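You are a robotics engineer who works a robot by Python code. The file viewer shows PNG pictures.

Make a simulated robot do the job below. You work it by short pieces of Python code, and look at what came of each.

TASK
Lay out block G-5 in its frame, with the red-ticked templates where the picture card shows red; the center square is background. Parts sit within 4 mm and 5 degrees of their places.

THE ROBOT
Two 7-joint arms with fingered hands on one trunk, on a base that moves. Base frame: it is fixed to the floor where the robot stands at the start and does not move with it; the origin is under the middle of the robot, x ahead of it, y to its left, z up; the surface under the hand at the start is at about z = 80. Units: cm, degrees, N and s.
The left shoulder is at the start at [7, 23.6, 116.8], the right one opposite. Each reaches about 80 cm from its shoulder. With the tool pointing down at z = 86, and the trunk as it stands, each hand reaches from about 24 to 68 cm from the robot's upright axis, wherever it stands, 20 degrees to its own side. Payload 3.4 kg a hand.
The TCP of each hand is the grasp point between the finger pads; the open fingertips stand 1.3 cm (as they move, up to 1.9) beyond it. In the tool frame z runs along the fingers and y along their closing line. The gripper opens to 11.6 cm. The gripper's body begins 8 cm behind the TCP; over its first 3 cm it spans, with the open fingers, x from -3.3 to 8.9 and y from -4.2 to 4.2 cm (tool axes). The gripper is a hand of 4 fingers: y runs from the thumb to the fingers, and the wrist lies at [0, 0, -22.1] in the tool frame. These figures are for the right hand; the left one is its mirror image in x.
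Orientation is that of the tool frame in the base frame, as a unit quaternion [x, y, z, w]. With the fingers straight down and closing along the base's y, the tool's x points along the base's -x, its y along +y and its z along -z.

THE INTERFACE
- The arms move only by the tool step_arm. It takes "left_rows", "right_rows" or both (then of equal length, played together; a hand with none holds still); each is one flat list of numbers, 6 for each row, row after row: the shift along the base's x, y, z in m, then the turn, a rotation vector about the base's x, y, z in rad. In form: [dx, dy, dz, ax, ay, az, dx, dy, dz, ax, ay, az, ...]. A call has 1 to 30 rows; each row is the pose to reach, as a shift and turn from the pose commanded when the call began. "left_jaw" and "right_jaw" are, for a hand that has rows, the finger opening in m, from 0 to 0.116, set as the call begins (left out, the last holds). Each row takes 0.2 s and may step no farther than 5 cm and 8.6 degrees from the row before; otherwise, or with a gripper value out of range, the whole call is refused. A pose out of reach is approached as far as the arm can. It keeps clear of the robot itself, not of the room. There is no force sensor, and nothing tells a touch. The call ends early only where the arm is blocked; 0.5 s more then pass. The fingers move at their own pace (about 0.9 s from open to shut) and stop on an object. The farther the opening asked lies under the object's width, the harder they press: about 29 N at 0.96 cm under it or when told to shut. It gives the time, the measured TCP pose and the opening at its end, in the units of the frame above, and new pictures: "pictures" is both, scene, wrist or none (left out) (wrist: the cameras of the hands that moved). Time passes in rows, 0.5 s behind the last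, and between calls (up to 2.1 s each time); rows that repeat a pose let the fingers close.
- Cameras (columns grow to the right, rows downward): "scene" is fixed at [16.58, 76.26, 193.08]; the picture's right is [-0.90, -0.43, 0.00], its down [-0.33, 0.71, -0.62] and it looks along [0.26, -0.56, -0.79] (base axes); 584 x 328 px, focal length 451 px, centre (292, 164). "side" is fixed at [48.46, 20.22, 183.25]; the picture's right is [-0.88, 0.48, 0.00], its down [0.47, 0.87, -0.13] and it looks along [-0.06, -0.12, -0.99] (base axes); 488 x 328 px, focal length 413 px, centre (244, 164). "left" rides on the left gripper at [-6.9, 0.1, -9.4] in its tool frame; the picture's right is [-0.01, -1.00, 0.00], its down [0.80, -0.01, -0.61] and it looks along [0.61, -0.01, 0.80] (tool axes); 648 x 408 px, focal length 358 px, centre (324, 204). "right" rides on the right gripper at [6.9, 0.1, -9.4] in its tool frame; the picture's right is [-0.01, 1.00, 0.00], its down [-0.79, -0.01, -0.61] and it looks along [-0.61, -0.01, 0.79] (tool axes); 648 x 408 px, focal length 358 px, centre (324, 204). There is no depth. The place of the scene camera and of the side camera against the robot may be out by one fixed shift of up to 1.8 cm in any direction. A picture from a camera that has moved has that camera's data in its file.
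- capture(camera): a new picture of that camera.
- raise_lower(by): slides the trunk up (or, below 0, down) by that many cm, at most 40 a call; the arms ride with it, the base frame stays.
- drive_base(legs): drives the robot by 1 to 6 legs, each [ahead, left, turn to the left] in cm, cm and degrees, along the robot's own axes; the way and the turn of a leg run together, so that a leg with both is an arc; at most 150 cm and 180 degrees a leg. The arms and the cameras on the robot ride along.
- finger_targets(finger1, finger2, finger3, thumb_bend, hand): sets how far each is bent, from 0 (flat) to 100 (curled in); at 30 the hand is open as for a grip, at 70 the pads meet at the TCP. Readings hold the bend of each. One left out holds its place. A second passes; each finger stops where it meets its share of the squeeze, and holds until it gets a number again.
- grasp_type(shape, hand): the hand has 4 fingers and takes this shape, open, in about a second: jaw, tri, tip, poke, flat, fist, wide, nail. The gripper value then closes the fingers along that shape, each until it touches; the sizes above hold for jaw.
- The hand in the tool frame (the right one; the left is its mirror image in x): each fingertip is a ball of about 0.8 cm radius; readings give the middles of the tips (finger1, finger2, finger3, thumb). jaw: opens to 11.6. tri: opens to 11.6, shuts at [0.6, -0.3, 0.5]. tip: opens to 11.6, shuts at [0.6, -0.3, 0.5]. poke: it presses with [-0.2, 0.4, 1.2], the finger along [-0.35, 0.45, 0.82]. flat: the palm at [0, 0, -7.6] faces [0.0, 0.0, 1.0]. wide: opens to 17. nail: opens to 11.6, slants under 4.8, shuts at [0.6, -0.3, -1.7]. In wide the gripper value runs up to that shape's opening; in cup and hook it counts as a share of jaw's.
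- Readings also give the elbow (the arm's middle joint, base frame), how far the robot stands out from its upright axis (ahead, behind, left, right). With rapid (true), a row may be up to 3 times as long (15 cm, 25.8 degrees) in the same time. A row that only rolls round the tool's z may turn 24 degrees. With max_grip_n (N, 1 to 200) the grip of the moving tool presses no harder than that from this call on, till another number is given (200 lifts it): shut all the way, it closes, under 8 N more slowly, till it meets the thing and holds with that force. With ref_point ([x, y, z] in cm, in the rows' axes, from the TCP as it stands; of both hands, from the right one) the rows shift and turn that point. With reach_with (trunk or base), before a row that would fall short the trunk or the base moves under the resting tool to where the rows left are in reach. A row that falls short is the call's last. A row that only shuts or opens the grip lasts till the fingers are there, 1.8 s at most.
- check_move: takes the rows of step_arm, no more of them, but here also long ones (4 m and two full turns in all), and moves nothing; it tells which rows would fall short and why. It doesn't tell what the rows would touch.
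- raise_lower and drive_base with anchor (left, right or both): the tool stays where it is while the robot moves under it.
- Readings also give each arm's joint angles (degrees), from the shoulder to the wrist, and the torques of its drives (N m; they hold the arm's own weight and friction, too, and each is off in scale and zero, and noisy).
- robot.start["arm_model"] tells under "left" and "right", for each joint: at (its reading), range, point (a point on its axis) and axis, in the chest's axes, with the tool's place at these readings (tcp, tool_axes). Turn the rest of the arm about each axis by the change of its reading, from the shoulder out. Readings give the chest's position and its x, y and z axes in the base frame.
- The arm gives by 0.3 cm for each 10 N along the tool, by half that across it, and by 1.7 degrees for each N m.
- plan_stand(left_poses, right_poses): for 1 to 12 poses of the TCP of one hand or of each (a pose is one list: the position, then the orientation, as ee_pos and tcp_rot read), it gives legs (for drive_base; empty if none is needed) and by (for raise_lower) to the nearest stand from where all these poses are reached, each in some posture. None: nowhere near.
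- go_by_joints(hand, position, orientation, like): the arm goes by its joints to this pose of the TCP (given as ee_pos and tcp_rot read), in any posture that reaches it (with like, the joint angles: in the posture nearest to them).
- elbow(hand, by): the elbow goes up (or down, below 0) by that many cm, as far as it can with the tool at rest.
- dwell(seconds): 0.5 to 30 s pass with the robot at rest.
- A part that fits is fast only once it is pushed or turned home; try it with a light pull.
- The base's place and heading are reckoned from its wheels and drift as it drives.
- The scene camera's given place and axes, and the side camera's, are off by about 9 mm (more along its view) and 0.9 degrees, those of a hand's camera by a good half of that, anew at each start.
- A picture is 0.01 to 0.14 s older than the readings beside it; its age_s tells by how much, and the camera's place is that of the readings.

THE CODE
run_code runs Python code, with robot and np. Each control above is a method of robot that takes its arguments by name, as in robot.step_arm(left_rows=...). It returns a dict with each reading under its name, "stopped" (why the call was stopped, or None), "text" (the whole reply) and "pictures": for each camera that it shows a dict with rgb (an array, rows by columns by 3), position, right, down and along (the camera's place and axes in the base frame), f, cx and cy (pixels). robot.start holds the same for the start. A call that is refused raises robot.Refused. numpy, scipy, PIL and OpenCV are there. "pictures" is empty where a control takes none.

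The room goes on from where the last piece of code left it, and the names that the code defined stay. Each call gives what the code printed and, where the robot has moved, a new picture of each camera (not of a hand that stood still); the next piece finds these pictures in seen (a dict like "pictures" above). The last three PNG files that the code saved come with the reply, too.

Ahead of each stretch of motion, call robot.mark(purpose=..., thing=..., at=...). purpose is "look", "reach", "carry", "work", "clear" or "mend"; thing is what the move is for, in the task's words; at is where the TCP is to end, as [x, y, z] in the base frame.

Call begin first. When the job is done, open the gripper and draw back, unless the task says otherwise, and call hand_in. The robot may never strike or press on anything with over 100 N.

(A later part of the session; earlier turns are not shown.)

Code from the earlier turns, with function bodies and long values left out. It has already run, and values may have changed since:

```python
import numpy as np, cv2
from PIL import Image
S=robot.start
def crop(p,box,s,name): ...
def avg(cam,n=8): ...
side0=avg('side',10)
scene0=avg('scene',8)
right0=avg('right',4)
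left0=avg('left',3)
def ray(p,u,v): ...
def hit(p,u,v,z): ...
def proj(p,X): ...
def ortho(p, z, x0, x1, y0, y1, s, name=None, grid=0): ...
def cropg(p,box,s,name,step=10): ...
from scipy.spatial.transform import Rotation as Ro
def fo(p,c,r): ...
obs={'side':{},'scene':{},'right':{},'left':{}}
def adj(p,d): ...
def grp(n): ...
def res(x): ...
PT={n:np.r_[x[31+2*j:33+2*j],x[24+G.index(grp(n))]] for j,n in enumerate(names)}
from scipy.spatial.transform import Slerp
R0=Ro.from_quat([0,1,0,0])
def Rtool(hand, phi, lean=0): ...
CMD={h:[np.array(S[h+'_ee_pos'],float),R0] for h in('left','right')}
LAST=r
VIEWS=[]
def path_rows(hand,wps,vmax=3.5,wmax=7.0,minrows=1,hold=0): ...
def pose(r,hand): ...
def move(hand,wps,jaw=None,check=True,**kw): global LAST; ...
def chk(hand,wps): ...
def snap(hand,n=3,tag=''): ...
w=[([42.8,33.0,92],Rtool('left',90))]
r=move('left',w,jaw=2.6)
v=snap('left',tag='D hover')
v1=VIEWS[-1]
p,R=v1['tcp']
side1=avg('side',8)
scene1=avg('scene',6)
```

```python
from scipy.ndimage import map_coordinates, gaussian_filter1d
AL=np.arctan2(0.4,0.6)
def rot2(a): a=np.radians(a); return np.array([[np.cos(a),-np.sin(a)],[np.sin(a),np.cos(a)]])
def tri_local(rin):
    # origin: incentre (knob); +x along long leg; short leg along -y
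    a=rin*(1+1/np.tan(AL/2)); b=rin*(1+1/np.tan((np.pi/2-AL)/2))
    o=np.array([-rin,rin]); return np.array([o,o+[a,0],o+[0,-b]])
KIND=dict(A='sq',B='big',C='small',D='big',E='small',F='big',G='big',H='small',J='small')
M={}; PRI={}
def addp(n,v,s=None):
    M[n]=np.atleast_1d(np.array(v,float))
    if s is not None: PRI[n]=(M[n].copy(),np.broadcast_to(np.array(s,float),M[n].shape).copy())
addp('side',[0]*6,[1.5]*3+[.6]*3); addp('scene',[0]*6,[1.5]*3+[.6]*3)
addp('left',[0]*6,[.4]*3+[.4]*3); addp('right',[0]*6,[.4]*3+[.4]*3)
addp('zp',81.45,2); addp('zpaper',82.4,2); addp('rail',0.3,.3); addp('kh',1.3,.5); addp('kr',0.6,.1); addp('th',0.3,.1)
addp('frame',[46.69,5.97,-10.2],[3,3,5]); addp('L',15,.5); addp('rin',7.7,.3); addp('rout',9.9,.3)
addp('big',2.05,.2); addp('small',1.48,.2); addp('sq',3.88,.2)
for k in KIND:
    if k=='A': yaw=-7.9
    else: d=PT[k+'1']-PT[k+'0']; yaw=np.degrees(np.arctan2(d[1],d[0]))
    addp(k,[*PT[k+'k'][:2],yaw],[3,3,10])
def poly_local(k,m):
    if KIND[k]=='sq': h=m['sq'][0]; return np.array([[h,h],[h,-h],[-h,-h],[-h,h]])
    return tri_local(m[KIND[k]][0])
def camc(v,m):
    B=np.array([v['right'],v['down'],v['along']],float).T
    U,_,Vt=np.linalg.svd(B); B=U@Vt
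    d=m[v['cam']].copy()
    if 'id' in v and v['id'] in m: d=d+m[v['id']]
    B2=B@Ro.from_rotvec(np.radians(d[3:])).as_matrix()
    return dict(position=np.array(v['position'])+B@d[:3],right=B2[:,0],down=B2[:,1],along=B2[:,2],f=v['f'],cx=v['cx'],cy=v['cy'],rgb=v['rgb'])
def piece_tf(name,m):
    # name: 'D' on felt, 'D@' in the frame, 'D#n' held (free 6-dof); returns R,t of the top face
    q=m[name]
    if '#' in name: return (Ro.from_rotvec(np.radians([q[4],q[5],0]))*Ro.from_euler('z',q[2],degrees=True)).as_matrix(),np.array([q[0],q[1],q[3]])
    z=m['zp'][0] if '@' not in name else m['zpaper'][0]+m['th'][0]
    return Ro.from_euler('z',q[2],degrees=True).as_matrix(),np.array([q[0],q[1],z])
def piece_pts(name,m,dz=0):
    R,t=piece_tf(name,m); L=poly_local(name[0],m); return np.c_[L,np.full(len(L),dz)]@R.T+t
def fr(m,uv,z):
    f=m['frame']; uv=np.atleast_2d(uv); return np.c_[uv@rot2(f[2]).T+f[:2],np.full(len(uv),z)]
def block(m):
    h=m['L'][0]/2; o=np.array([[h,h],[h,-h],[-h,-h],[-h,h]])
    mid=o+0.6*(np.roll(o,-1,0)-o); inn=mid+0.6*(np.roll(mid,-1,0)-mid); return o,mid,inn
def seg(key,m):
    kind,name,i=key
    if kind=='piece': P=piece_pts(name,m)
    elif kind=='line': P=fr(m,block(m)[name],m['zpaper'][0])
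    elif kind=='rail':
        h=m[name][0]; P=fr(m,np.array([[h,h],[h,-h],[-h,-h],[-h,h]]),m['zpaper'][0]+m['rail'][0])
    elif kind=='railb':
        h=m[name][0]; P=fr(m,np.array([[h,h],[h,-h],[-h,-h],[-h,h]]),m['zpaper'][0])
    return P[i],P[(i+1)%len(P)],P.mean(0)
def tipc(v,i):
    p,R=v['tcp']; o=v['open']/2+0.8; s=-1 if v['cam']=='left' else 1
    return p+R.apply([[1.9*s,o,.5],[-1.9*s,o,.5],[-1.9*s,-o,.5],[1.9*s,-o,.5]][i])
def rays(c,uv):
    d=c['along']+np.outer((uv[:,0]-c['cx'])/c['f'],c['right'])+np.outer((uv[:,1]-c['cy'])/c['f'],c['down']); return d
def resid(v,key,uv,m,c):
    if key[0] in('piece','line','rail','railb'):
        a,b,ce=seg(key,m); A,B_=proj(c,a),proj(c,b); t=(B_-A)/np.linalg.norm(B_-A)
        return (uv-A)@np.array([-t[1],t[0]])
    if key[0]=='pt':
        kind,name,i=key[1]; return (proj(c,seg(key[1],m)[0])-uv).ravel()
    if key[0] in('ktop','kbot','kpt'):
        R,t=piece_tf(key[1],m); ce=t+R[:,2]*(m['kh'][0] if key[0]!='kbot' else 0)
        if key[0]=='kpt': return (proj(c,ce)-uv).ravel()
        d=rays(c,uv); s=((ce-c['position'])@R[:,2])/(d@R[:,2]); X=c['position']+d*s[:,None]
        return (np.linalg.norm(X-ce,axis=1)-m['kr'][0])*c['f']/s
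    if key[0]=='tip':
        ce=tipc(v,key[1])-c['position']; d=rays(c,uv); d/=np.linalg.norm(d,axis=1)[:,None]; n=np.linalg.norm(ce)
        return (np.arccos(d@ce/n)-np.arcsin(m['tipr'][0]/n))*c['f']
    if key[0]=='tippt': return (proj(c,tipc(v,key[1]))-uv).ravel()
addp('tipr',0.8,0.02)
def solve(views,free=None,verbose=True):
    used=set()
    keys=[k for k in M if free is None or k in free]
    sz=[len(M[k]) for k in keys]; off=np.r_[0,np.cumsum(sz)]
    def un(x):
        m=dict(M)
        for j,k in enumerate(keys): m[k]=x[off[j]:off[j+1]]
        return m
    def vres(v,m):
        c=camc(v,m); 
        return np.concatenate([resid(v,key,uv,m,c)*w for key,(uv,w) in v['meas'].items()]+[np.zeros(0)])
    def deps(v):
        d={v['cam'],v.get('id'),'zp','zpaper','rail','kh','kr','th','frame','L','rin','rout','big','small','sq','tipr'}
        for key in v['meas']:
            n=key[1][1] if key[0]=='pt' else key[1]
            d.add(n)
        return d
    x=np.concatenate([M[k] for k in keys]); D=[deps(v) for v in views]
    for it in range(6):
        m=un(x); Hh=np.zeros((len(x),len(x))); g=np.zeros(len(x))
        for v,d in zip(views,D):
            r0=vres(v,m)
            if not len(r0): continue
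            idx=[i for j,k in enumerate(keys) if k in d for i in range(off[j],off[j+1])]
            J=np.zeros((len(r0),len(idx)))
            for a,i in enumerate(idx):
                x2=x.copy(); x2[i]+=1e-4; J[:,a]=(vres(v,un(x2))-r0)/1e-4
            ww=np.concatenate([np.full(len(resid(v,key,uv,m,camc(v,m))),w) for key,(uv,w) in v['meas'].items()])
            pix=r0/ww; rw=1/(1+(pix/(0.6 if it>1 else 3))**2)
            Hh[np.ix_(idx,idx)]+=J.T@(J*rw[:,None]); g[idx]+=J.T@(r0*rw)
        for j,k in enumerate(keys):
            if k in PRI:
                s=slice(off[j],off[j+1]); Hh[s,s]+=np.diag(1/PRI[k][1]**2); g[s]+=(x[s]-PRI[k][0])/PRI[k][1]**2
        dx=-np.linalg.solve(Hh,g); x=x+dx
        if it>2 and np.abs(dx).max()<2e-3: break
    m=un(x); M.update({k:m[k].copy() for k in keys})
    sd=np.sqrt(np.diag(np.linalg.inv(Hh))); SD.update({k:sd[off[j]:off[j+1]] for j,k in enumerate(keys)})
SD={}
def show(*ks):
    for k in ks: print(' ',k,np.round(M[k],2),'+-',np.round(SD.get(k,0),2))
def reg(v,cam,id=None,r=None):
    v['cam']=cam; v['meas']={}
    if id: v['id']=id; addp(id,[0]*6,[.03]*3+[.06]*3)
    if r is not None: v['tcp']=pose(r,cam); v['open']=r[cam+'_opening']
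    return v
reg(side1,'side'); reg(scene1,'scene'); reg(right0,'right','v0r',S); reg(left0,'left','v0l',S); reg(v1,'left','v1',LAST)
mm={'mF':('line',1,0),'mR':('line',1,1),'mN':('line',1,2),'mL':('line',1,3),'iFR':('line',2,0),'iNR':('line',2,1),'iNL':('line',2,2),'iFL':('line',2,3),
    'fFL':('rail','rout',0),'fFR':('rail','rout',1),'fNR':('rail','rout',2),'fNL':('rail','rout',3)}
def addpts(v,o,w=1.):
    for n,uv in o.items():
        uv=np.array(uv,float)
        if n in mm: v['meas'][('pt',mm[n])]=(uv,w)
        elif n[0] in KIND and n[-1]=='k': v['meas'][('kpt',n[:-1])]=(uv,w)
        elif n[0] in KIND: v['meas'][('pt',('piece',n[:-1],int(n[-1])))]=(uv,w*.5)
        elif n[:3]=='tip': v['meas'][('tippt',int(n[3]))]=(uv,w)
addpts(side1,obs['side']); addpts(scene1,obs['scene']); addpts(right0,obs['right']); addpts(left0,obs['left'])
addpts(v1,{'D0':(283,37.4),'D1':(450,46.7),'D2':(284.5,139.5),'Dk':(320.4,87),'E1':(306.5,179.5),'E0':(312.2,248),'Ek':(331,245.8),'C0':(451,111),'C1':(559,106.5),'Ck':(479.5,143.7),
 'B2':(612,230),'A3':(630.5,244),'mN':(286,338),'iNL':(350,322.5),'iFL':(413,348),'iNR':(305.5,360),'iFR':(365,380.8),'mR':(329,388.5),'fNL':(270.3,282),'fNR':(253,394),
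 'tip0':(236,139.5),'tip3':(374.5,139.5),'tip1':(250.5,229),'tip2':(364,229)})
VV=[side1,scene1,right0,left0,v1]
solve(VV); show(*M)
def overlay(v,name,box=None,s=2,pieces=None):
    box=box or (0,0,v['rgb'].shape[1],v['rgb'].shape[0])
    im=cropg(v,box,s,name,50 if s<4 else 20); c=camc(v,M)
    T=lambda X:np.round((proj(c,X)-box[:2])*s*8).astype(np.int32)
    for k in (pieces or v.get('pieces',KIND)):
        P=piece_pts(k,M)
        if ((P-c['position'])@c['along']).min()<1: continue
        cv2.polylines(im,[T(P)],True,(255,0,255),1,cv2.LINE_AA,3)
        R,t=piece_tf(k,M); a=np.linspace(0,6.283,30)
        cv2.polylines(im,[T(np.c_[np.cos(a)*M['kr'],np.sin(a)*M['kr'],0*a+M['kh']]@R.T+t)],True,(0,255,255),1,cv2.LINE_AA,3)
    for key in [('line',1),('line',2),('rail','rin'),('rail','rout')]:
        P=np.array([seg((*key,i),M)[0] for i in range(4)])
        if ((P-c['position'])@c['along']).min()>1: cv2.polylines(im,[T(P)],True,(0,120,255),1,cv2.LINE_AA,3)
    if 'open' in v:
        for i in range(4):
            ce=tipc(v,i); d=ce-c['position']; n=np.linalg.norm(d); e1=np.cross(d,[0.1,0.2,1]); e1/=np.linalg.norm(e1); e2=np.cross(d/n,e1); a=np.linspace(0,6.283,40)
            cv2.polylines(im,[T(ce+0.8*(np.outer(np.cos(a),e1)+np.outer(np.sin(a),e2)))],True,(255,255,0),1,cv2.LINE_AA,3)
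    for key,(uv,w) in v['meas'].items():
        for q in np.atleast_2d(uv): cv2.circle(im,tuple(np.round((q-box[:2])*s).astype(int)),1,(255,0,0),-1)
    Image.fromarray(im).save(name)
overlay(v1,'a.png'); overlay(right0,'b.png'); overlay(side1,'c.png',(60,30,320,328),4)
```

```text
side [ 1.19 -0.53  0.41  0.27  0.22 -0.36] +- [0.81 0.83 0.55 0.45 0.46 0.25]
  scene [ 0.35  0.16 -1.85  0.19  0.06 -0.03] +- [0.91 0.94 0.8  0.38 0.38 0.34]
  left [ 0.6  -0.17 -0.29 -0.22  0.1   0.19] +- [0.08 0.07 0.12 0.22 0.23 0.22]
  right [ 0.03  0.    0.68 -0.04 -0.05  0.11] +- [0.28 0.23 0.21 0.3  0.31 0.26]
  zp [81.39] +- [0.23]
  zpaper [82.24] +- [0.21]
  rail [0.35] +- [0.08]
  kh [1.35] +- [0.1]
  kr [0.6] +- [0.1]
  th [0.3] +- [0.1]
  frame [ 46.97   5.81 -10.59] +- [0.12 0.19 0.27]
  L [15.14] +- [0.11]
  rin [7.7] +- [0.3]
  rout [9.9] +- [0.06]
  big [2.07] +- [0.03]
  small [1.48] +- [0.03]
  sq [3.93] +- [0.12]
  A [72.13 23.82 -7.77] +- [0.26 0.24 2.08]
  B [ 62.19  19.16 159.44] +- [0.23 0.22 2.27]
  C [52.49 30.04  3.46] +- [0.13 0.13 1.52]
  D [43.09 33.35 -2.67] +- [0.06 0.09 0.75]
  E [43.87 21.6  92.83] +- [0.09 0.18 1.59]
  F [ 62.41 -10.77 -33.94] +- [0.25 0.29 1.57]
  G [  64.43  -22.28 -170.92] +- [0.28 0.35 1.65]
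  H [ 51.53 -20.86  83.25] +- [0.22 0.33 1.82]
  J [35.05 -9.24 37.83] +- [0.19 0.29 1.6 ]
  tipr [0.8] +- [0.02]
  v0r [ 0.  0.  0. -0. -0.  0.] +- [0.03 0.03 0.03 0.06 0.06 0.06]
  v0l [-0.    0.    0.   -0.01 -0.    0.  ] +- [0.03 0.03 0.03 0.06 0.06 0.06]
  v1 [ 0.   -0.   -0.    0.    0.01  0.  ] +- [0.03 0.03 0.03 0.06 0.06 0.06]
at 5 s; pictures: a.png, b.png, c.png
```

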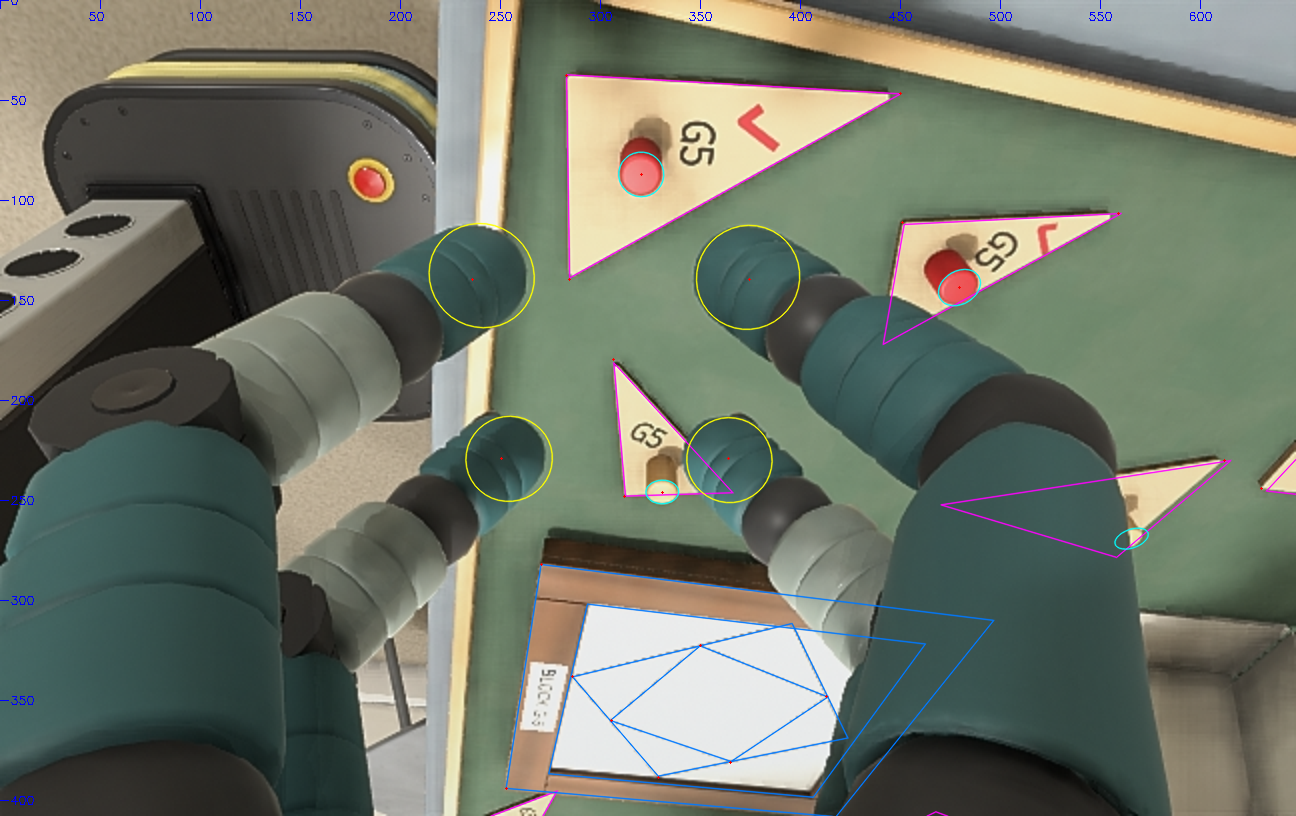

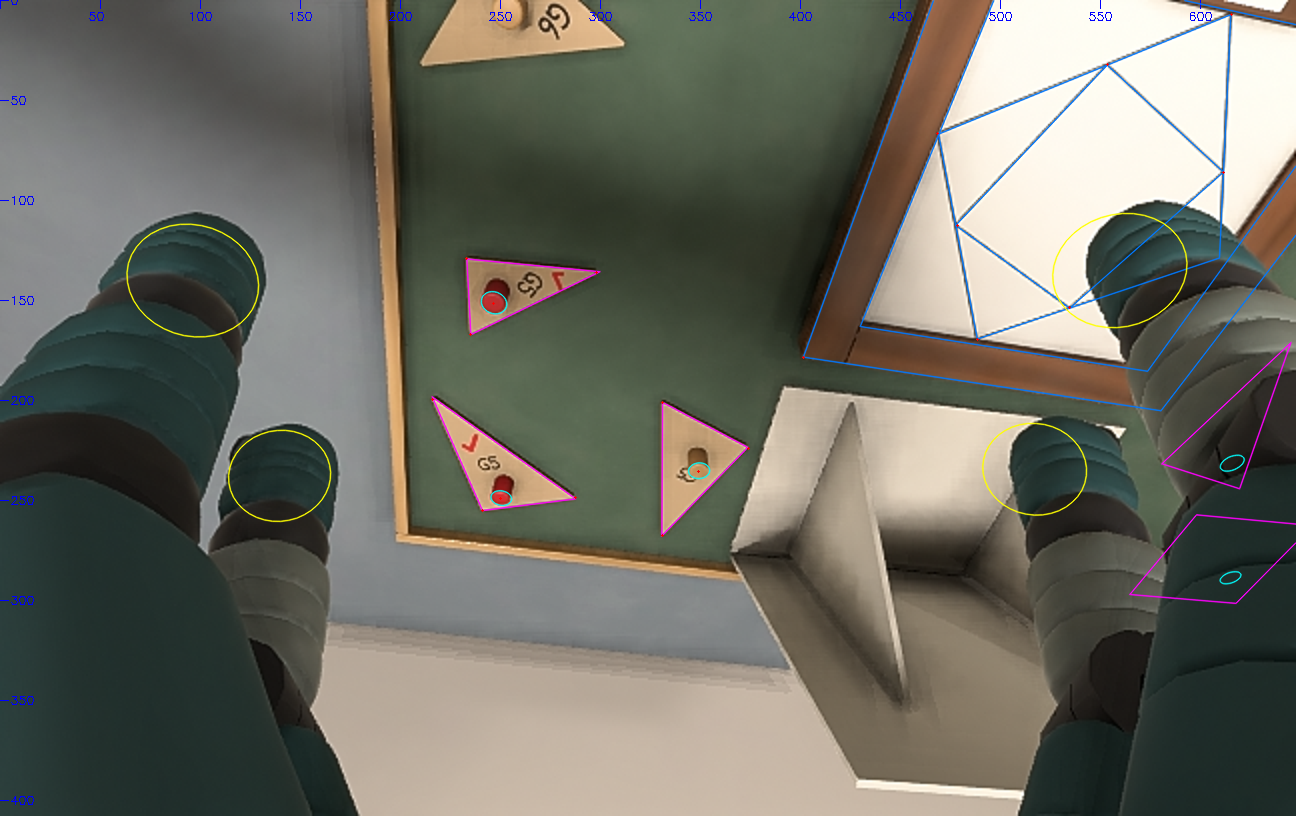

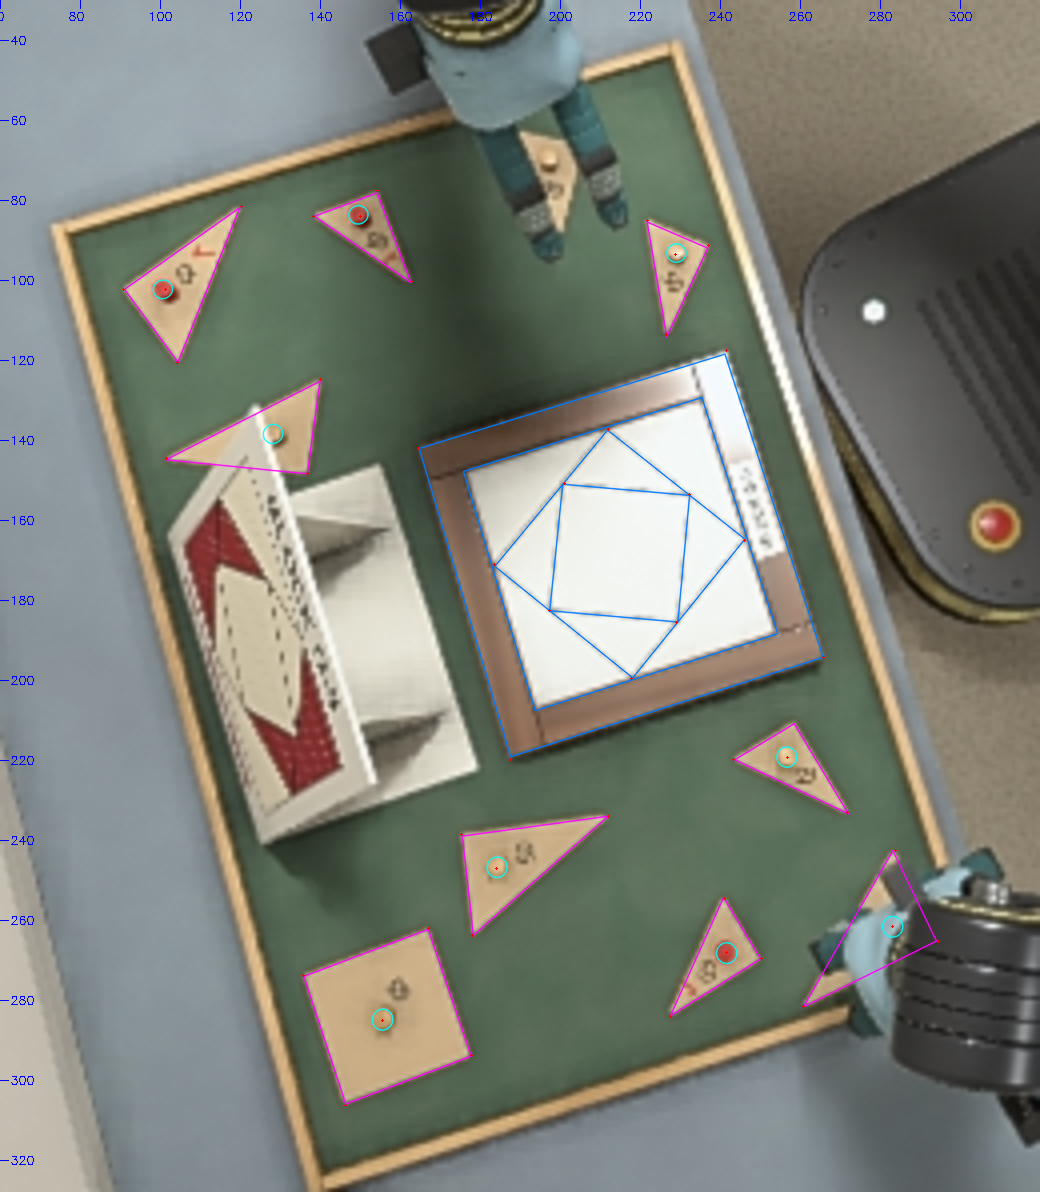

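```python
def samp(v,pts):
    img=v['rgb']; sh=pts.shape[:-1]; q=pts.reshape(-1,2)-0.5
    return np.stack([map_coordinates(img[...,k],[q[:,1],q[:,0]],order=1,mode='nearest') for k in range(3)],-1).reshape(*sh,3)
def fingermask(v):
    if 'fm' in v: return v['fm']
    im=cv2.GaussianBlur(np.float32(v['rgb']),(0,0),1.0); r_,g_,b_=im[...,0],im[...,1],im[...,2]
    m=(b_>1.22*r_)&(g_>1.22*r_)
    m=cv2.morphologyEx(m.astype(np.uint8),cv2.MORPH_OPEN,np.ones((3,3)))
    v['fm']=cv2.dilate(m,np.ones((7,7)))>0
    return v['fm']
def istan(c): return (c[...,0]>c[...,1]*1.0)&(c[...,0]>c[...,2]*1.1)&(c[...,0]>95)&(c[...,1]>0.68*c[...,0])
def edgefind(v,P,N,w,mode):
    # P predicted points, N outward normals
    s=np.arange(-w-3,w+3.01,0.25); H_,W_=v['rgb'].shape[:2]
    pts=P[:,None]+s[None,:,None]*N[:,None]; C=samp(v,pts); out=[]
    fm=fingermask(v) if v['cam'] in('left','right') else np.zeros((H_,W_),bool)
    for j in range(len(P)):
        q=P[j]
        if not(4<q[0]<W_-4 and 4<q[1]<H_-4): continue
        if mode!='tip' and fm[int(q[1]),int(q[0])]: continue
        c=C[j]; Y=c.mean(1); ok=np.abs(s)<=w
        if mode=='line':
            sc=gaussian_filter1d(Y,2,order=2)*16; th=4
        elif mode=='piece':
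            g=gaussian_filter1d(c,2,axis=0,order=1)*4
            sc=np.maximum(-g[:,0],0)+np.maximum(g[:,2]-g[:,0],0)*0; th=12
            sb=np.where(g[:,0]>-3,g[:,2],0)   # tan to white
            if (sc*ok).max()<th: sc=sb; th=8
        elif mode=='white':   # white inside -> rail outside
            sc=-gaussian_filter1d(c[:,2],2,order=1)*4; th=15
        elif mode=='any':
            sc=np.linalg.norm(gaussian_filter1d(c,2,axis=0,order=1),axis=1)*4; th=12
        elif mode=='tip':
            sc=gaussian_filter1d(c[:,0],2,order=1)*4; th=8
        sc2=np.where(ok,sc,-1); i=int(np.argmax(sc2))
        if sc[i]<th or not ok[i-1] or not ok[i+1]: continue
        d=sc[i-1]-2*sc[i]+sc[i+1]; o=s[i]+(0.125*(sc[i-1]-sc[i+1])/d if d<0 else 0)
        ci=c[max(i-10,0)]; co=c[min(i+10,len(s)-1)]
        if mode=='piece' and not istan(ci): continue
        if mode=='line' and min(ci.min(),co.min())<120: continue
        if mode=='white' and (ci.min()<120 or ci[2]<0.8*ci[0]): continue
        if mode=='tip' and not(ci[1]>1.15*ci[0]): continue
        out.append(q+o*N[j])
    return np.array(out).reshape(-1,2)
def measure(v,pieces,w=2.5,lines=True,tips=True,rails=True,keep=False):
    c=camc(v,M); v['pieces']=pieces
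    if not keep: v['meas']={}
    hand=v['cam'] in('left','right')
    def doseg(key,mode,t0=.08,t1=.92):
        a,b,ce=seg(key,M)
        X=a+np.linspace(t0,t1,40)[:,None]*(b-a); dep=(X-c['position'])@c['along']
        if dep.min()<2: return
        A,B_=proj(c,a),proj(c,b); n=int(np.clip(np.linalg.norm(B_-A)/3,5,40))
        P=proj(c,a+np.linspace(t0,t1,n)[:,None]*(b-a)); t=(B_-A)/np.linalg.norm(B_-A); N=np.array([-t[1],t[0]])
        if (proj(c,(a+b)/2*.9+ce*.1)-A)@N>0: N=-N
        uv=edgefind(v,P,np.tile(N,(n,1)),w,mode)
        if len(uv)>=4: v['meas'][key]=(uv,3.0/np.sqrt(max(len(uv),6)/3))
    for k in pieces:
        for i in range(len(poly_local(k[0],M))): doseg(('piece',k,i),'piece',.1,.9)
        if hand:
            R,t=piece_tf(k,M); ce=t+R[:,2]*M['kh'][0]
            if (ce-c['position'])@c['along']>2:
                e=ce-c['position']; a0=np.arctan2(e[1],e[0]); a=a0+np.linspace(-1.3,1.3,14)
                D_=np.c_[np.cos(a),np.sin(a),0*a]; P=proj(c,ce+M['kr']*D_); N=P-proj(c,ce); N/=np.linalg.norm(N,axis=1)[:,None]
                uv=edgefind(v,P,N,w,'any')
                if len(uv)>=8: v['meas'][('ktop',k)]=(uv,1.0)
                a=a+np.pi; D_=np.c_[np.cos(a),np.sin(a),0*a]; P=proj(c,t+M['kr']*D_); N=P-proj(c,t); N/=np.linalg.norm(N,axis=1)[:,None]
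                uv=edgefind(v,P,N,w,'any')
                if len(uv)>=8: v['meas'][('kbot',k)]=(uv,0.7)
    if lines:
        for l in(1,2):
            for i in range(4): doseg(('line',l,i),'line')
    if rails:
        for i in range(4):
            a,b,ce=seg(('rail','rin',i),M); n=(a+b)/2-ce
            doseg(('railb' if (c['position']-a)@n<0 else 'rail','rin',i),'white')
    if tips and hand:
        p,R=v['tcp']
        for i in range(4):
            ce=tipc(v,i); d=ce-c['position']; n=np.linalg.norm(d); d/=n
            inn=R.apply([0,-1 if i<2 else 1,0.]); e1=inn-d*(inn@d); e1/=np.linalg.norm(e1); dn=R.apply([0,0,1.]); e2=dn-d*(dn@d)-e1*(dn@e1); e2/=np.linalg.norm(e2)
            a=np.radians(np.linspace(-25,85,16)); P=proj(c,ce+0.8*(np.outer(np.cos(a),e1)+np.outer(np.sin(a),e2))); N=P-proj(c,ce); N/=np.linalg.norm(N,axis=1)[:,None]
            uv=edgefind(v,P,N,6,'tip')
            if len(uv)>=8: v['meas'][('tip',i)]=(uv,0.25)
def report(v):
    c=camc(v,M)
    print(v.get('id',v['cam']),' '.join('%s:%d/%.1f/%.1f'%(''.join(map(str,k)),len(uv),np.median(r_:=resid(v,k,uv,M,c)),np.median(np.abs(r_))) for k,(uv,w) in v['meas'].items() if uv.ndim==2))
ALL=list(KIND)
for it in range(2):
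    measure(side1,[k for k in ALL if k not in'D'],w=1.5); measure(scene1,list('AGHJ'),w=1.5)
    measure(right0,list('FGH'),tips=False); measure(v1,list('DCEBA')); measure(left0,['J'],tips=False,lines=False,keep=True)
    solve(VV)
show(*M)
for v in VV: report(v)
overlay(v1,'a.png')
```

```text
side [ 0.93 -0.04  0.56  0.59  0.27 -0.33] +- [0.53 0.52 0.39 0.27 0.3  0.2 ]
  scene [ 0.58 -0.05 -2.5   0.13 -0.01  0.09] +- [0.52 0.45 0.51 0.18 0.22 0.18]
  left [ 0.64 -0.07 -0.15  0.13  0.2   0.22] +- [0.05 0.06 0.12 0.11 0.15 0.18]
  right [-0.1  -0.06  0.88  0.06 -0.24  0.19] +- [0.2  0.19 0.14 0.15 0.17 0.18]
  zp [81.02] +- [0.13]
  zpaper [81.93] +- [0.14]
  rail [0.21] +- [0.03]
  kh [1.42] +- [0.03]
  kr [0.58] +- [0.01]
  th [0.3] +- [0.1]
  frame [ 47.06   5.6  -10.8 ] +- [0.11 0.13 0.21]
  L [15.18] +- [0.06]
  rin [7.59] +- [0.03]
  rout [9.98] +- [0.08]
  big [2.09] +- [0.01]
  small [1.51] +- [0.01]
  sq [3.94] +- [0.03]
  A [72.26 23.62 -8.23] +- [0.16 0.15 0.53]
  B [ 62.27  18.95 159.49] +- [0.13 0.13 0.53]
  C [52.67 29.87  3.05] +- [0.07 0.09 0.36]
  D [43.18 33.2  -2.75] +- [0.04 0.07 0.26]
  E [43.98 21.39 92.91] +- [0.06 0.08 0.4 ]
  F [ 62.55 -11.04 -33.87] +- [0.19 0.21 0.38]
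  G [  64.55  -22.6  -170.67] +- [0.23 0.26 0.4 ]
  H [ 51.61 -21.15  82.88] +- [0.19 0.23 0.43]
  J [35.03 -9.6  38.04] +- [0.15 0.17 0.42]
  tipr [0.8] +- [0.02]
  v0r [-0.   -0.    0.    0.   -0.01  0.  ] +- [0.03 0.03 0.03 0.06 0.06 0.06]
  v0l [-0.   -0.    0.    0.   -0.01 -0.01] +- [0.03 0.03 0.03 0.06 0.06 0.06]
  v1 [ 0.01  0.   -0.    0.    0.01  0.01] +- [0.03 0.03 0.03 0.06 0.06 0.06]
side pieceA0:11/-0.0/0.1 pieceA1:11/-0.0/0.1 pieceA2:11/0.0/0.1 pieceA3:11/-0.0/0.0 pieceB0:12/-0.1/0.1 pieceB1:15/-0.0/0.0 pieceB2:8/-0.1/0.1 pieceC0:9/-0.1/0.1 pieceC1:11/-0.1/0.1 pieceC2:6/-0.1/0.1 pieceE0:8/-0.2/0.2 pieceE1:10/-0.1/0.1 pieceE2:5/-0.0/0.1 pieceF0:8/0.0/0.2 pieceF1:13/-0.1/0.1 pieceF2:7/-0.0/0.1 pieceG0:11/-0.1/0.1 pieceG1:14/-0.1/0.1 pieceG2:7/-0.1/0.1 pieceH0:6/0.0/0.0 pieceH1:8/-0.0/0.1 pieceJ0:8/-0.1/0.1 pieceJ1:9/-0.1/0.1 pieceJ2:5/-0.1/0.1 line10:14/-0.0/0.1 line11:14/-0.0/0.1 line12:14/0.0/0.1 line13:14/-0.0/0.1 line20:10/0.1/0.2 line21:10/0.0/0.2 line22:10/0.0/0.3 line23:10/0.0/0.2 railbrin0:20/0.1/0.1 railbrin1:20/0.0/0.1 railbrin2:20/0.2/0.2 railrin3:20/0.0/0.1
scene pieceA0:8/0.0/0.0 pieceA1:7/0.0/0.0 pieceA2:8/0.0/0.1 pieceA3:7/0.1/0.1 pieceG0:5/-0.0/0.1 pieceG1:8/-0.1/0.1 pieceG2:5/-0.0/0.0 pieceH0:4/-0.0/0.0 pieceH1:4/0.1/0.1 pieceJ0:5/0.1/0.1 pieceJ1:5/-0.1/0.1 pieceJ2:5/0.1/0.1 line10:9/0.0/0.2 line11:9/-0.1/0.1 line12:9/0.0/0.2 line13:5/-0.1/0.2 line20:6/-0.0/0.1 line21:8/0.0/0.0 line22:6/0.0/0.1 line23:7/0.0/0.0 railbrin0:11/0.1/0.1 railbrin1:15/-0.0/0.1 railrin2:14/0.0/0.2 railrin3:8/-0.1/0.2
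v0r pieceF0:20/0.0/0.0 pieceF1:22/0.1/0.1 pieceF2:16/0.0/0.1 ktopF:13/0.1/0.3 kbotF:14/-0.0/0.2 pieceG0:20/-0.1/0.1 pieceG1:29/-0.1/0.1 pieceG2:12/-0.1/0.2 ktopG:14/-0.0/0.3 kbotG:14/-0.1/0.2 pieceH0:20/0.0/0.1 pieceH1:23/0.1/0.1 pieceH2:12/-0.0/0.1 ktopH:14/-0.0/0.1 kbotH:14/-0.1/0.1 line10:34/0.0/0.2 line11:40/-0.0/0.1 line12:34/-0.1/0.2 line13:19/-0.0/0.2 line20:36/0.2/0.2 line21:26/-0.0/0.0 line22:8/0.0/0.1 line23:23/0.1/0.1 railbrin0:40/0.0/0.1 railrin1:37/-0.4/0.5 railrin2:10/0.2/0.2 railbrin3:10/0.1/0.1
v0l pieceJ0:21/-0.0/0.1 pieceJ1:6/0.0/0.1 railbrin2:8/0.0/0.1
v1 pieceD0:40/0.1/0.1 pieceD1:40/0.1/0.1 pieceD2:33/0.0/0.1 ktopD:14/-0.0/0.0 kbotD:14/0.1/0.1 pieceC0:36/0.0/0.1 pieceC1:25/0.1/0.1 pieceC2:11/-0.0/0.1 ktopC:14/-0.1/0.2 kbotC:14/0.0/0.1 pieceE0:22/0.0/0.2 pieceE1:16/-0.0/0.0 pieceE2:7/-0.1/0.1 ktopE:14/-0.1/0.2 kbotE:12/0.1/0.2 pieceB1:13/-0.0/0.1 pieceB2:19/-0.0/0.0 pieceA2:5/-0.0/0.1 line10:25/-0.0/0.2 line11:18/0.1/0.2 line12:36/-0.0/0.2 line13:17/-0.1/0.2 line20:16/0.1/0.1 line21:19/0.1/0.2 line22:22/-0.0/0.0 line23:18/0.0/0.1 railbrin0:7/-0.1/0.3 railbrin1:40/-0.2/0.2 railrin2:28/-0.2/0.2 railrin3:28/0.1/0.1 tip0:16/-1.4/1.4 tip1:16/-0.6/0.6 tip2:16/0.5/0.5 tip3:16/-1.3/1.3
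at 5 s; pictures: a.png
```

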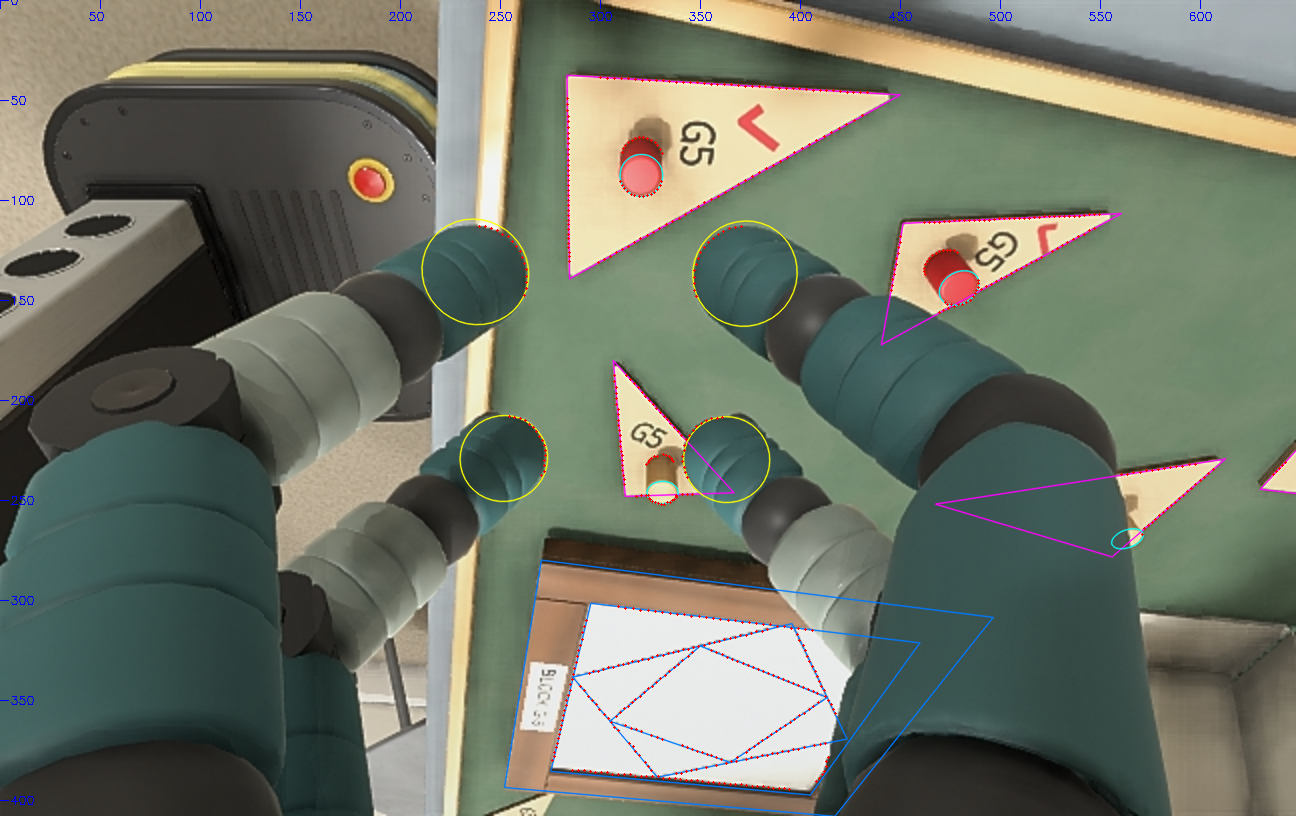

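```python
def pin(hand,pair='near'):
    s=(-1 if hand=='left' else 1)*(1 if pair=='near' else -1); return np.array([1.9*s,0,0.5])
def tcp_for(hand,P,R,pair='near'): return np.array(P,float)-R.apply(pin(hand,pair))
NV=[1]
def look(hand,pieces,tag='',r=None,n=3,**kw):
    v=snap(hand,n,tag); NV[0]+=1; reg(v,hand,'v%d'%NV[0],r or LAST); v['pieces']=pieces
    return v
Rg=Rtool('left',90,5)
tgt=tcp_for('left',[*M['D'][:2],M['zp'][0]+0.95+3],Rg)
robot.mark(purpose="reach",thing="large red-ticked G5 template (left)",at=[float(a) for a in tgt-[0,0,3]])
r=move('left',[(tgt,Rg)])
v2=look('left',list('DCEB'),'D near')
measure(v2,list('DCEB'),w=5); overlay(v2,'a.png')
```

```text
rows 4 t 6.9 stopped None pos [42.97 31.36 85.62] err [-0.21  0.01 -0.02] roterr [-0.19  0.16 -0.09] open 2.54
  joints [58.2, 71.8, -70.1, 109.1, -98.3, 80.4, 35.6] elbow [17.09, 48.6, 112.26] chest [0.3, 0.21, 117.17]
at 7 s; pictures: scene, left, side, a.png
```

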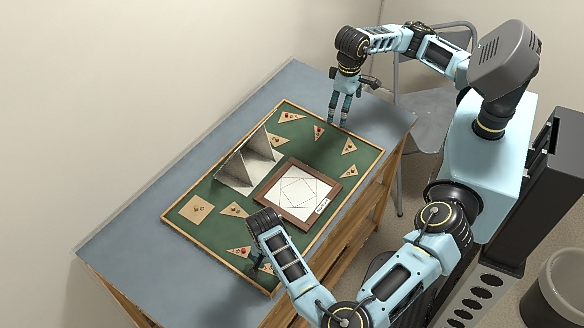

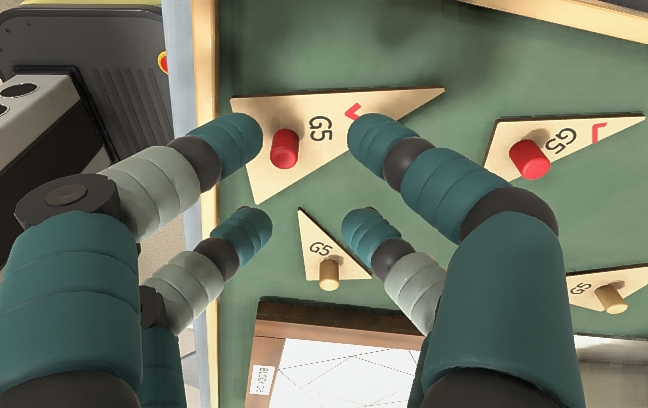

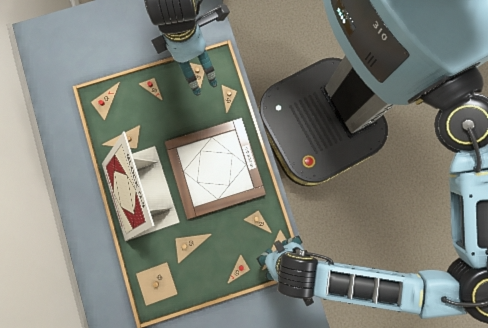

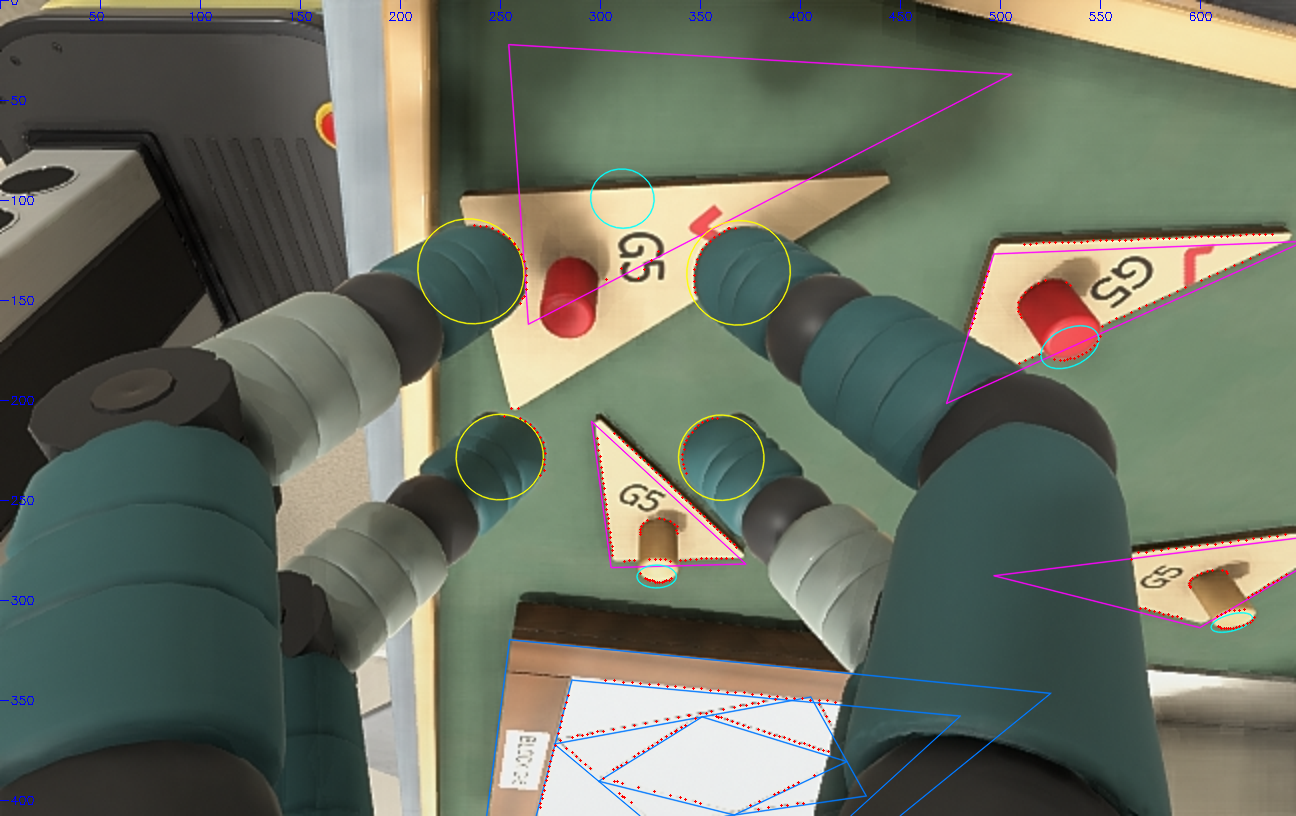

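```python
scene2=avg('scene',6); side2=avg('side',6)
ims=[ortho(adj(p,np.zeros(6)),81,34,62,18,44,18) for p in (scene0,scene1,scene2)]
ims2=[ortho(p,81,34,62,18,44,18) for p in (side0,side1,side2)]
Image.fromarray(np.vstack([np.hstack(ims),np.hstack(ims2)])).save('b.png')
v2b=snap('left',2); print(np.abs(v2b['rgb']-v2['rgb']).mean())
cropg(v2b,(200,60,470,230),5,'a.png',20)
```

```text
2.3915142788939994
at 7 s; pictures: b.png, a.png
```

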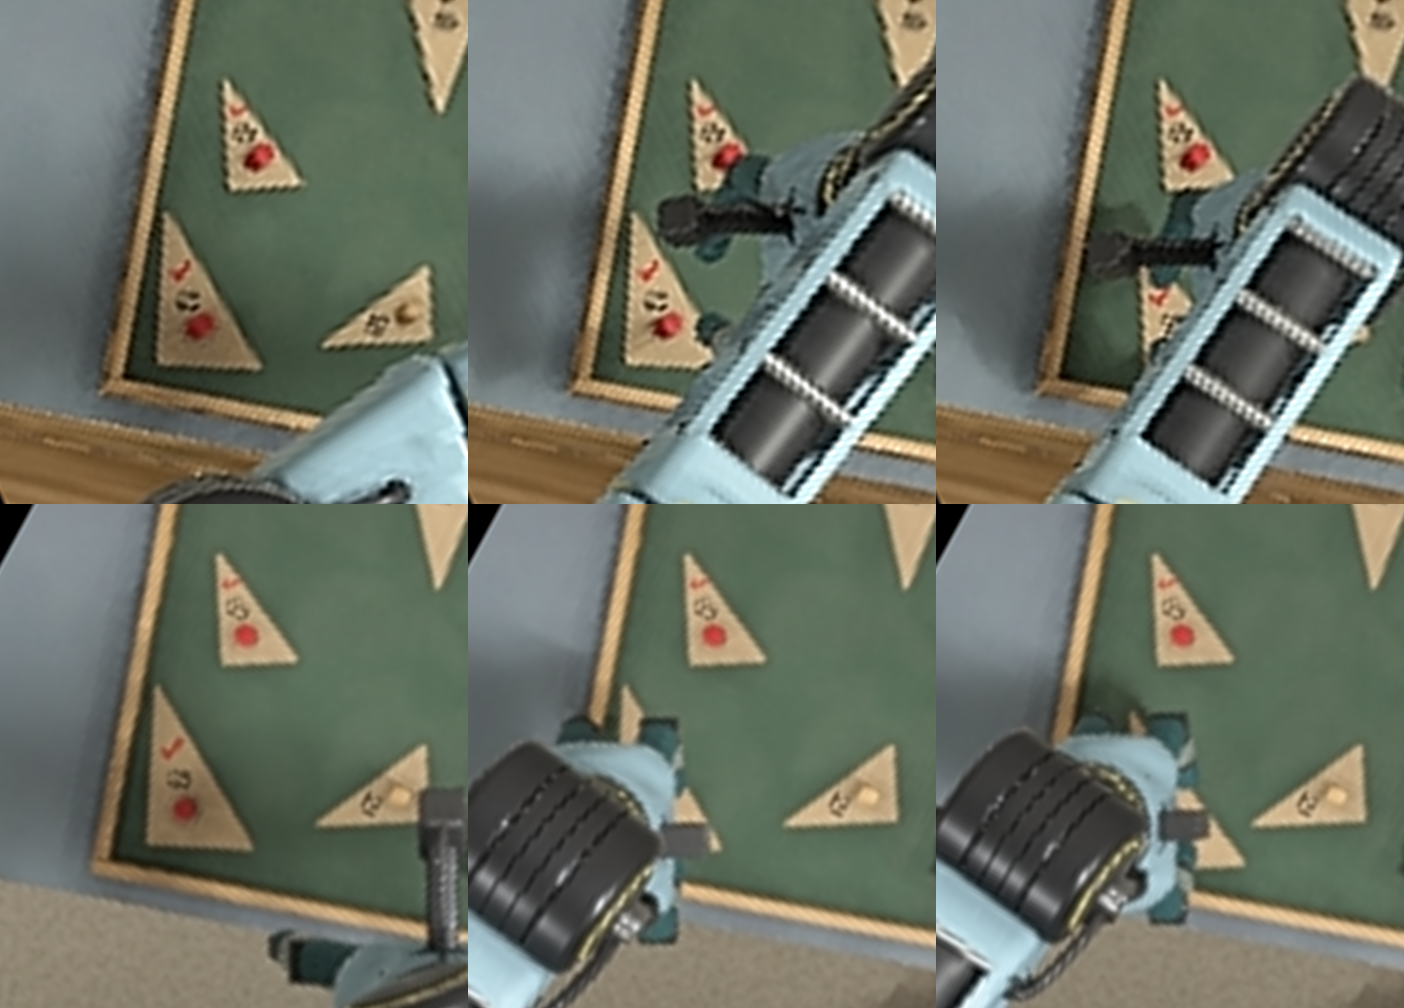

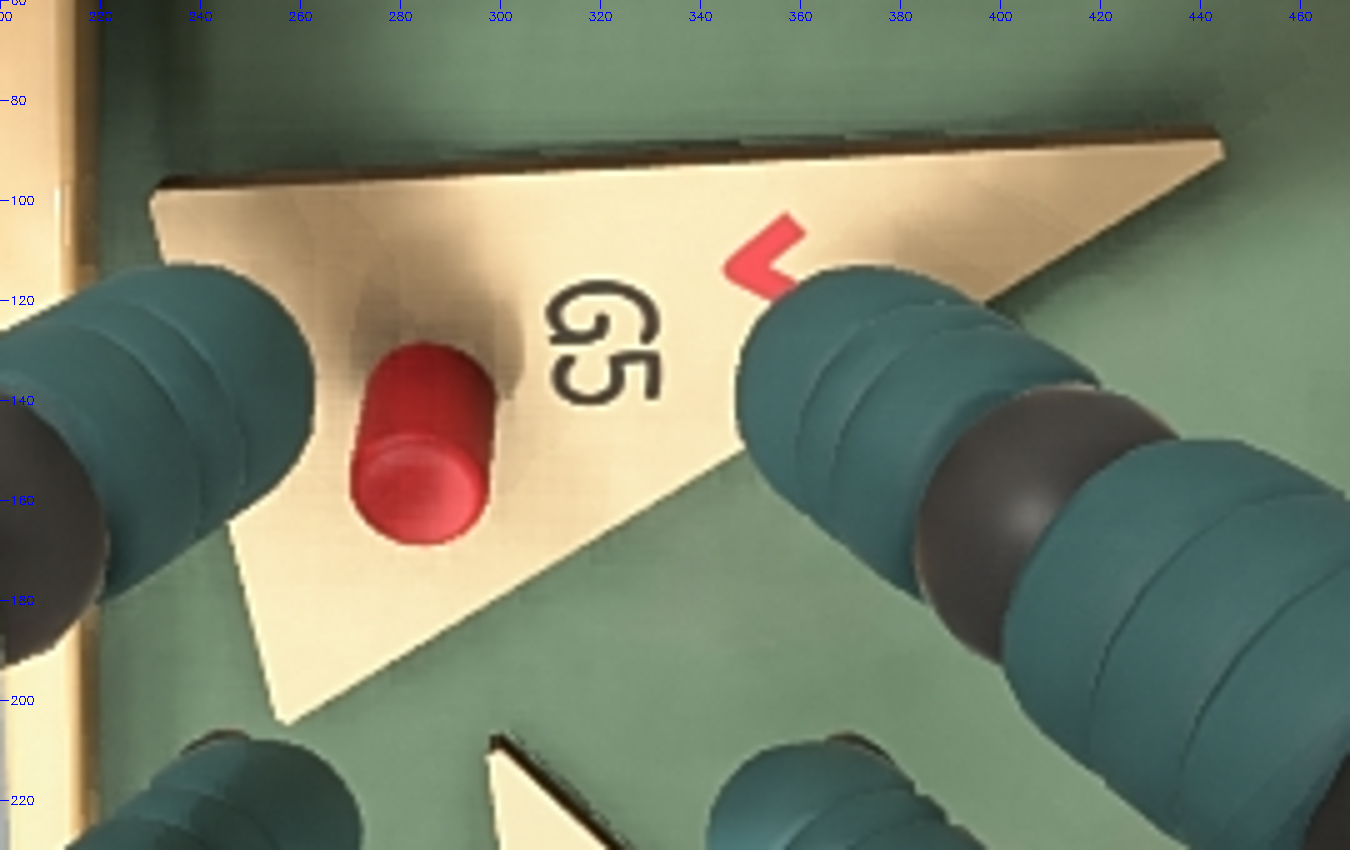

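```python
def mount(v):
    p,R=v['tcp']; B=np.array([v['right'],v['down'],v['along']]).T
    return R.inv().apply(np.array(v['position'])-p), R.inv()*Ro.from_matrix(B)
for v in (left0,v1,v2): a,b=mount(v); print(np.round(a,3),np.round(b.as_rotvec(degrees=True),2))
print([robot.capture(camera='left').get('left_ee_pos') for _ in range(2)], robot.capture(camera='left').keys())
c=camc(v2,M); k_=hit(c,284,158,M['zp'][0]+M['kh'][0]); a_=hit(c,229.5,98.5,M['zp'][0]); b_=hit(c,445,88,M['zp'][0])
addp('Db',[k_[0],k_[1],np.degrees(np.arctan2(*(b_-a_)[1::-1]))],[3,3,10])
# tips are fixed against the camera: take the tool pose from the camera's pose and a mean mount
MOUNT={}
def setmount(hand):
    ms=[mount(v) for v in VV if v['cam']==hand and 'tcp' in v]
    MOUNT[hand]=(np.mean([m[0] for m in ms],0),Ro.concatenate([m[1] for m in ms]).mean())
def toolpose(v):
    a,b=MOUNT[v['cam']]; R=Ro.from_matrix(np.array([v['right'],v['down'],v['along']]).T)*b.inv()
    return np.array(v['position'])-R.apply(a),R
def tipc(v,i):
    p,R=v['tp']; o=v['open']/2+0.8; s=-1 if v['cam']=='left' else 1
    return p+R.apply([[1.9*s,o,.5],[-1.9*s,o,.5],[-1.9*s,-o,.5],[1.9*s,-o,.5]][i])
def refresh():
    for h in('left','right'): setmount(h)
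    for v in VV:
        if 'tcp' in v: v['tp']=toolpose(v)
VV.append(v2); refresh()
measure(v2,['Db','C','E','B'],w=6); solve(VV)
for it in range(2):
    measure(v2,['Db','C','E','B'],w=2); solve(VV)
show(*M); report(v2); overlay(v2,'a.png')
```

```text
[-6.821  0.19  -9.494] [-29.22  29.53 -86.92]
[-6.783  0.113 -9.49 ] [-29.36  29.27 -87.05]
[-6.812  0.066 -9.575] [-29.13  29.46 -87.02]
[None, None] dict_keys(['stopped', 'text', 'taken', 'pictures'])
  side [ 1.12 -0.2   0.61  0.49  0.12 -0.39] +- [0.53 0.49 0.34 0.26 0.3  0.18]
  scene [ 0.68  0.04 -2.62  0.12 -0.08  0.05] +- [0.51 0.44 0.44 0.17 0.22 0.17]
  left [ 0.64 -0.08 -0.04  0.32  0.16  0.04] +- [0.04 0.05 0.11 0.07 0.13 0.15]
  right [-0.19 -0.14  1.07  0.07 -0.24  0.14] +- [0.17 0.17 0.13 0.15 0.17 0.16]
  zp [80.7] +- [0.1]
  zpaper [81.62] +- [0.11]
  rail [0.27] +- [0.02]
  kh [1.45] +- [0.01]
  kr [0.58] +- [0.01]
  th [0.3] +- [0.1]
  frame [ 47.14   5.56 -10.73] +- [0.09 0.1  0.19]
  L [15.22] +- [0.05]
  rin [7.62] +- [0.03]
  rout [10.] +- [0.07]
  big [2.11] +- [0.01]
  small [1.51] +- [0.01]
  sq [3.95] +- [0.02]
  A [72.4  23.65 -8.1 ] +- [0.13 0.13 0.52]
  B [ 62.39  18.95 159.63] +- [0.1  0.1  0.42]
  C [52.73 29.9   3.16] +- [0.05 0.07 0.26]
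  D [43.16 33.2  -2.58] +- [0.03 0.05 0.24]
  E [44.01 21.35 93.21] +- [0.05 0.06 0.28]
  F [ 62.7  -11.12 -33.82] +- [0.17 0.16 0.37]
  G [  64.72  -22.72 -170.61] +- [0.2  0.2  0.39]
  H [ 51.73 -21.28  82.91] +- [0.17 0.18 0.42]
  J [35.1  -9.69 38.06] +- [0.13 0.13 0.41]
  tipr [0.8] +- [0.02]
  v0r [-0.   -0.    0.01  0.   -0.01  0.  ] +- [0.03 0.03 0.03 0.06 0.06 0.06]
  v0l [ 0.    0.   -0.   -0.    0.01 -0.  ] +- [0.03 0.03 0.03 0.06 0.06 0.06]
  v1 [ 0.01 -0.06 -0.01  0.    0.07  0.01] +- [0.02 0.02 0.02 0.05 0.05 0.05]
  v2 [-0.01  0.06  0.02  0.01 -0.08 -0.  ] +- [0.02 0.02 0.02 0.05 0.05 0.05]
  Db [41.93 30.35  3.46] +- [0.03 0.05 0.23]
v2 pieceDb0:40/0.2/0.2 pieceDb1:29/0.0/0.1 pieceDb2:16/-0.0/0.1 ktopDb:14/-0.4/0.4 kbotDb:14/0.1/0.1 pieceC0:40/-0.0/0.1 pieceC1:24/0.1/0.1 pieceC2:14/0.0/0.1 ktopC:14/-0.1/0.1 kbotC:14/0.2/0.2 pieceE0:24/0.1/0.1 pieceE1:34/-0.1/0.1 pieceE2:22/0.1/0.2 ktopE:14/-0.1/0.2 kbotE:13/0.2/0.2 pieceB0:11/-0.1/0.1 pieceB1:20/-0.0/0.1 pieceB2:15/-0.1/0.1 ktopB:14/0.2/0.2 kbotB:13/0.2/0.3 line10:7/0.0/0.2 line11:10/0.1/0.1 line12:35/0.1/0.1 line13:5/-0.2/0.2 line20:13/0.1/0.1 line21:19/0.1/0.1 line22:20/-0.0/0.1 line23:14/-0.0/0.1 railrin2:23/-0.3/0.3 railrin3:28/0.3/0.3 tip0:16/-3.0/3.0 tip1:16/-1.0/1.1 tip2:16/0.8/0.8 tip3:16/-1.4/1.7
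at 7 s; pictures: a.png
```

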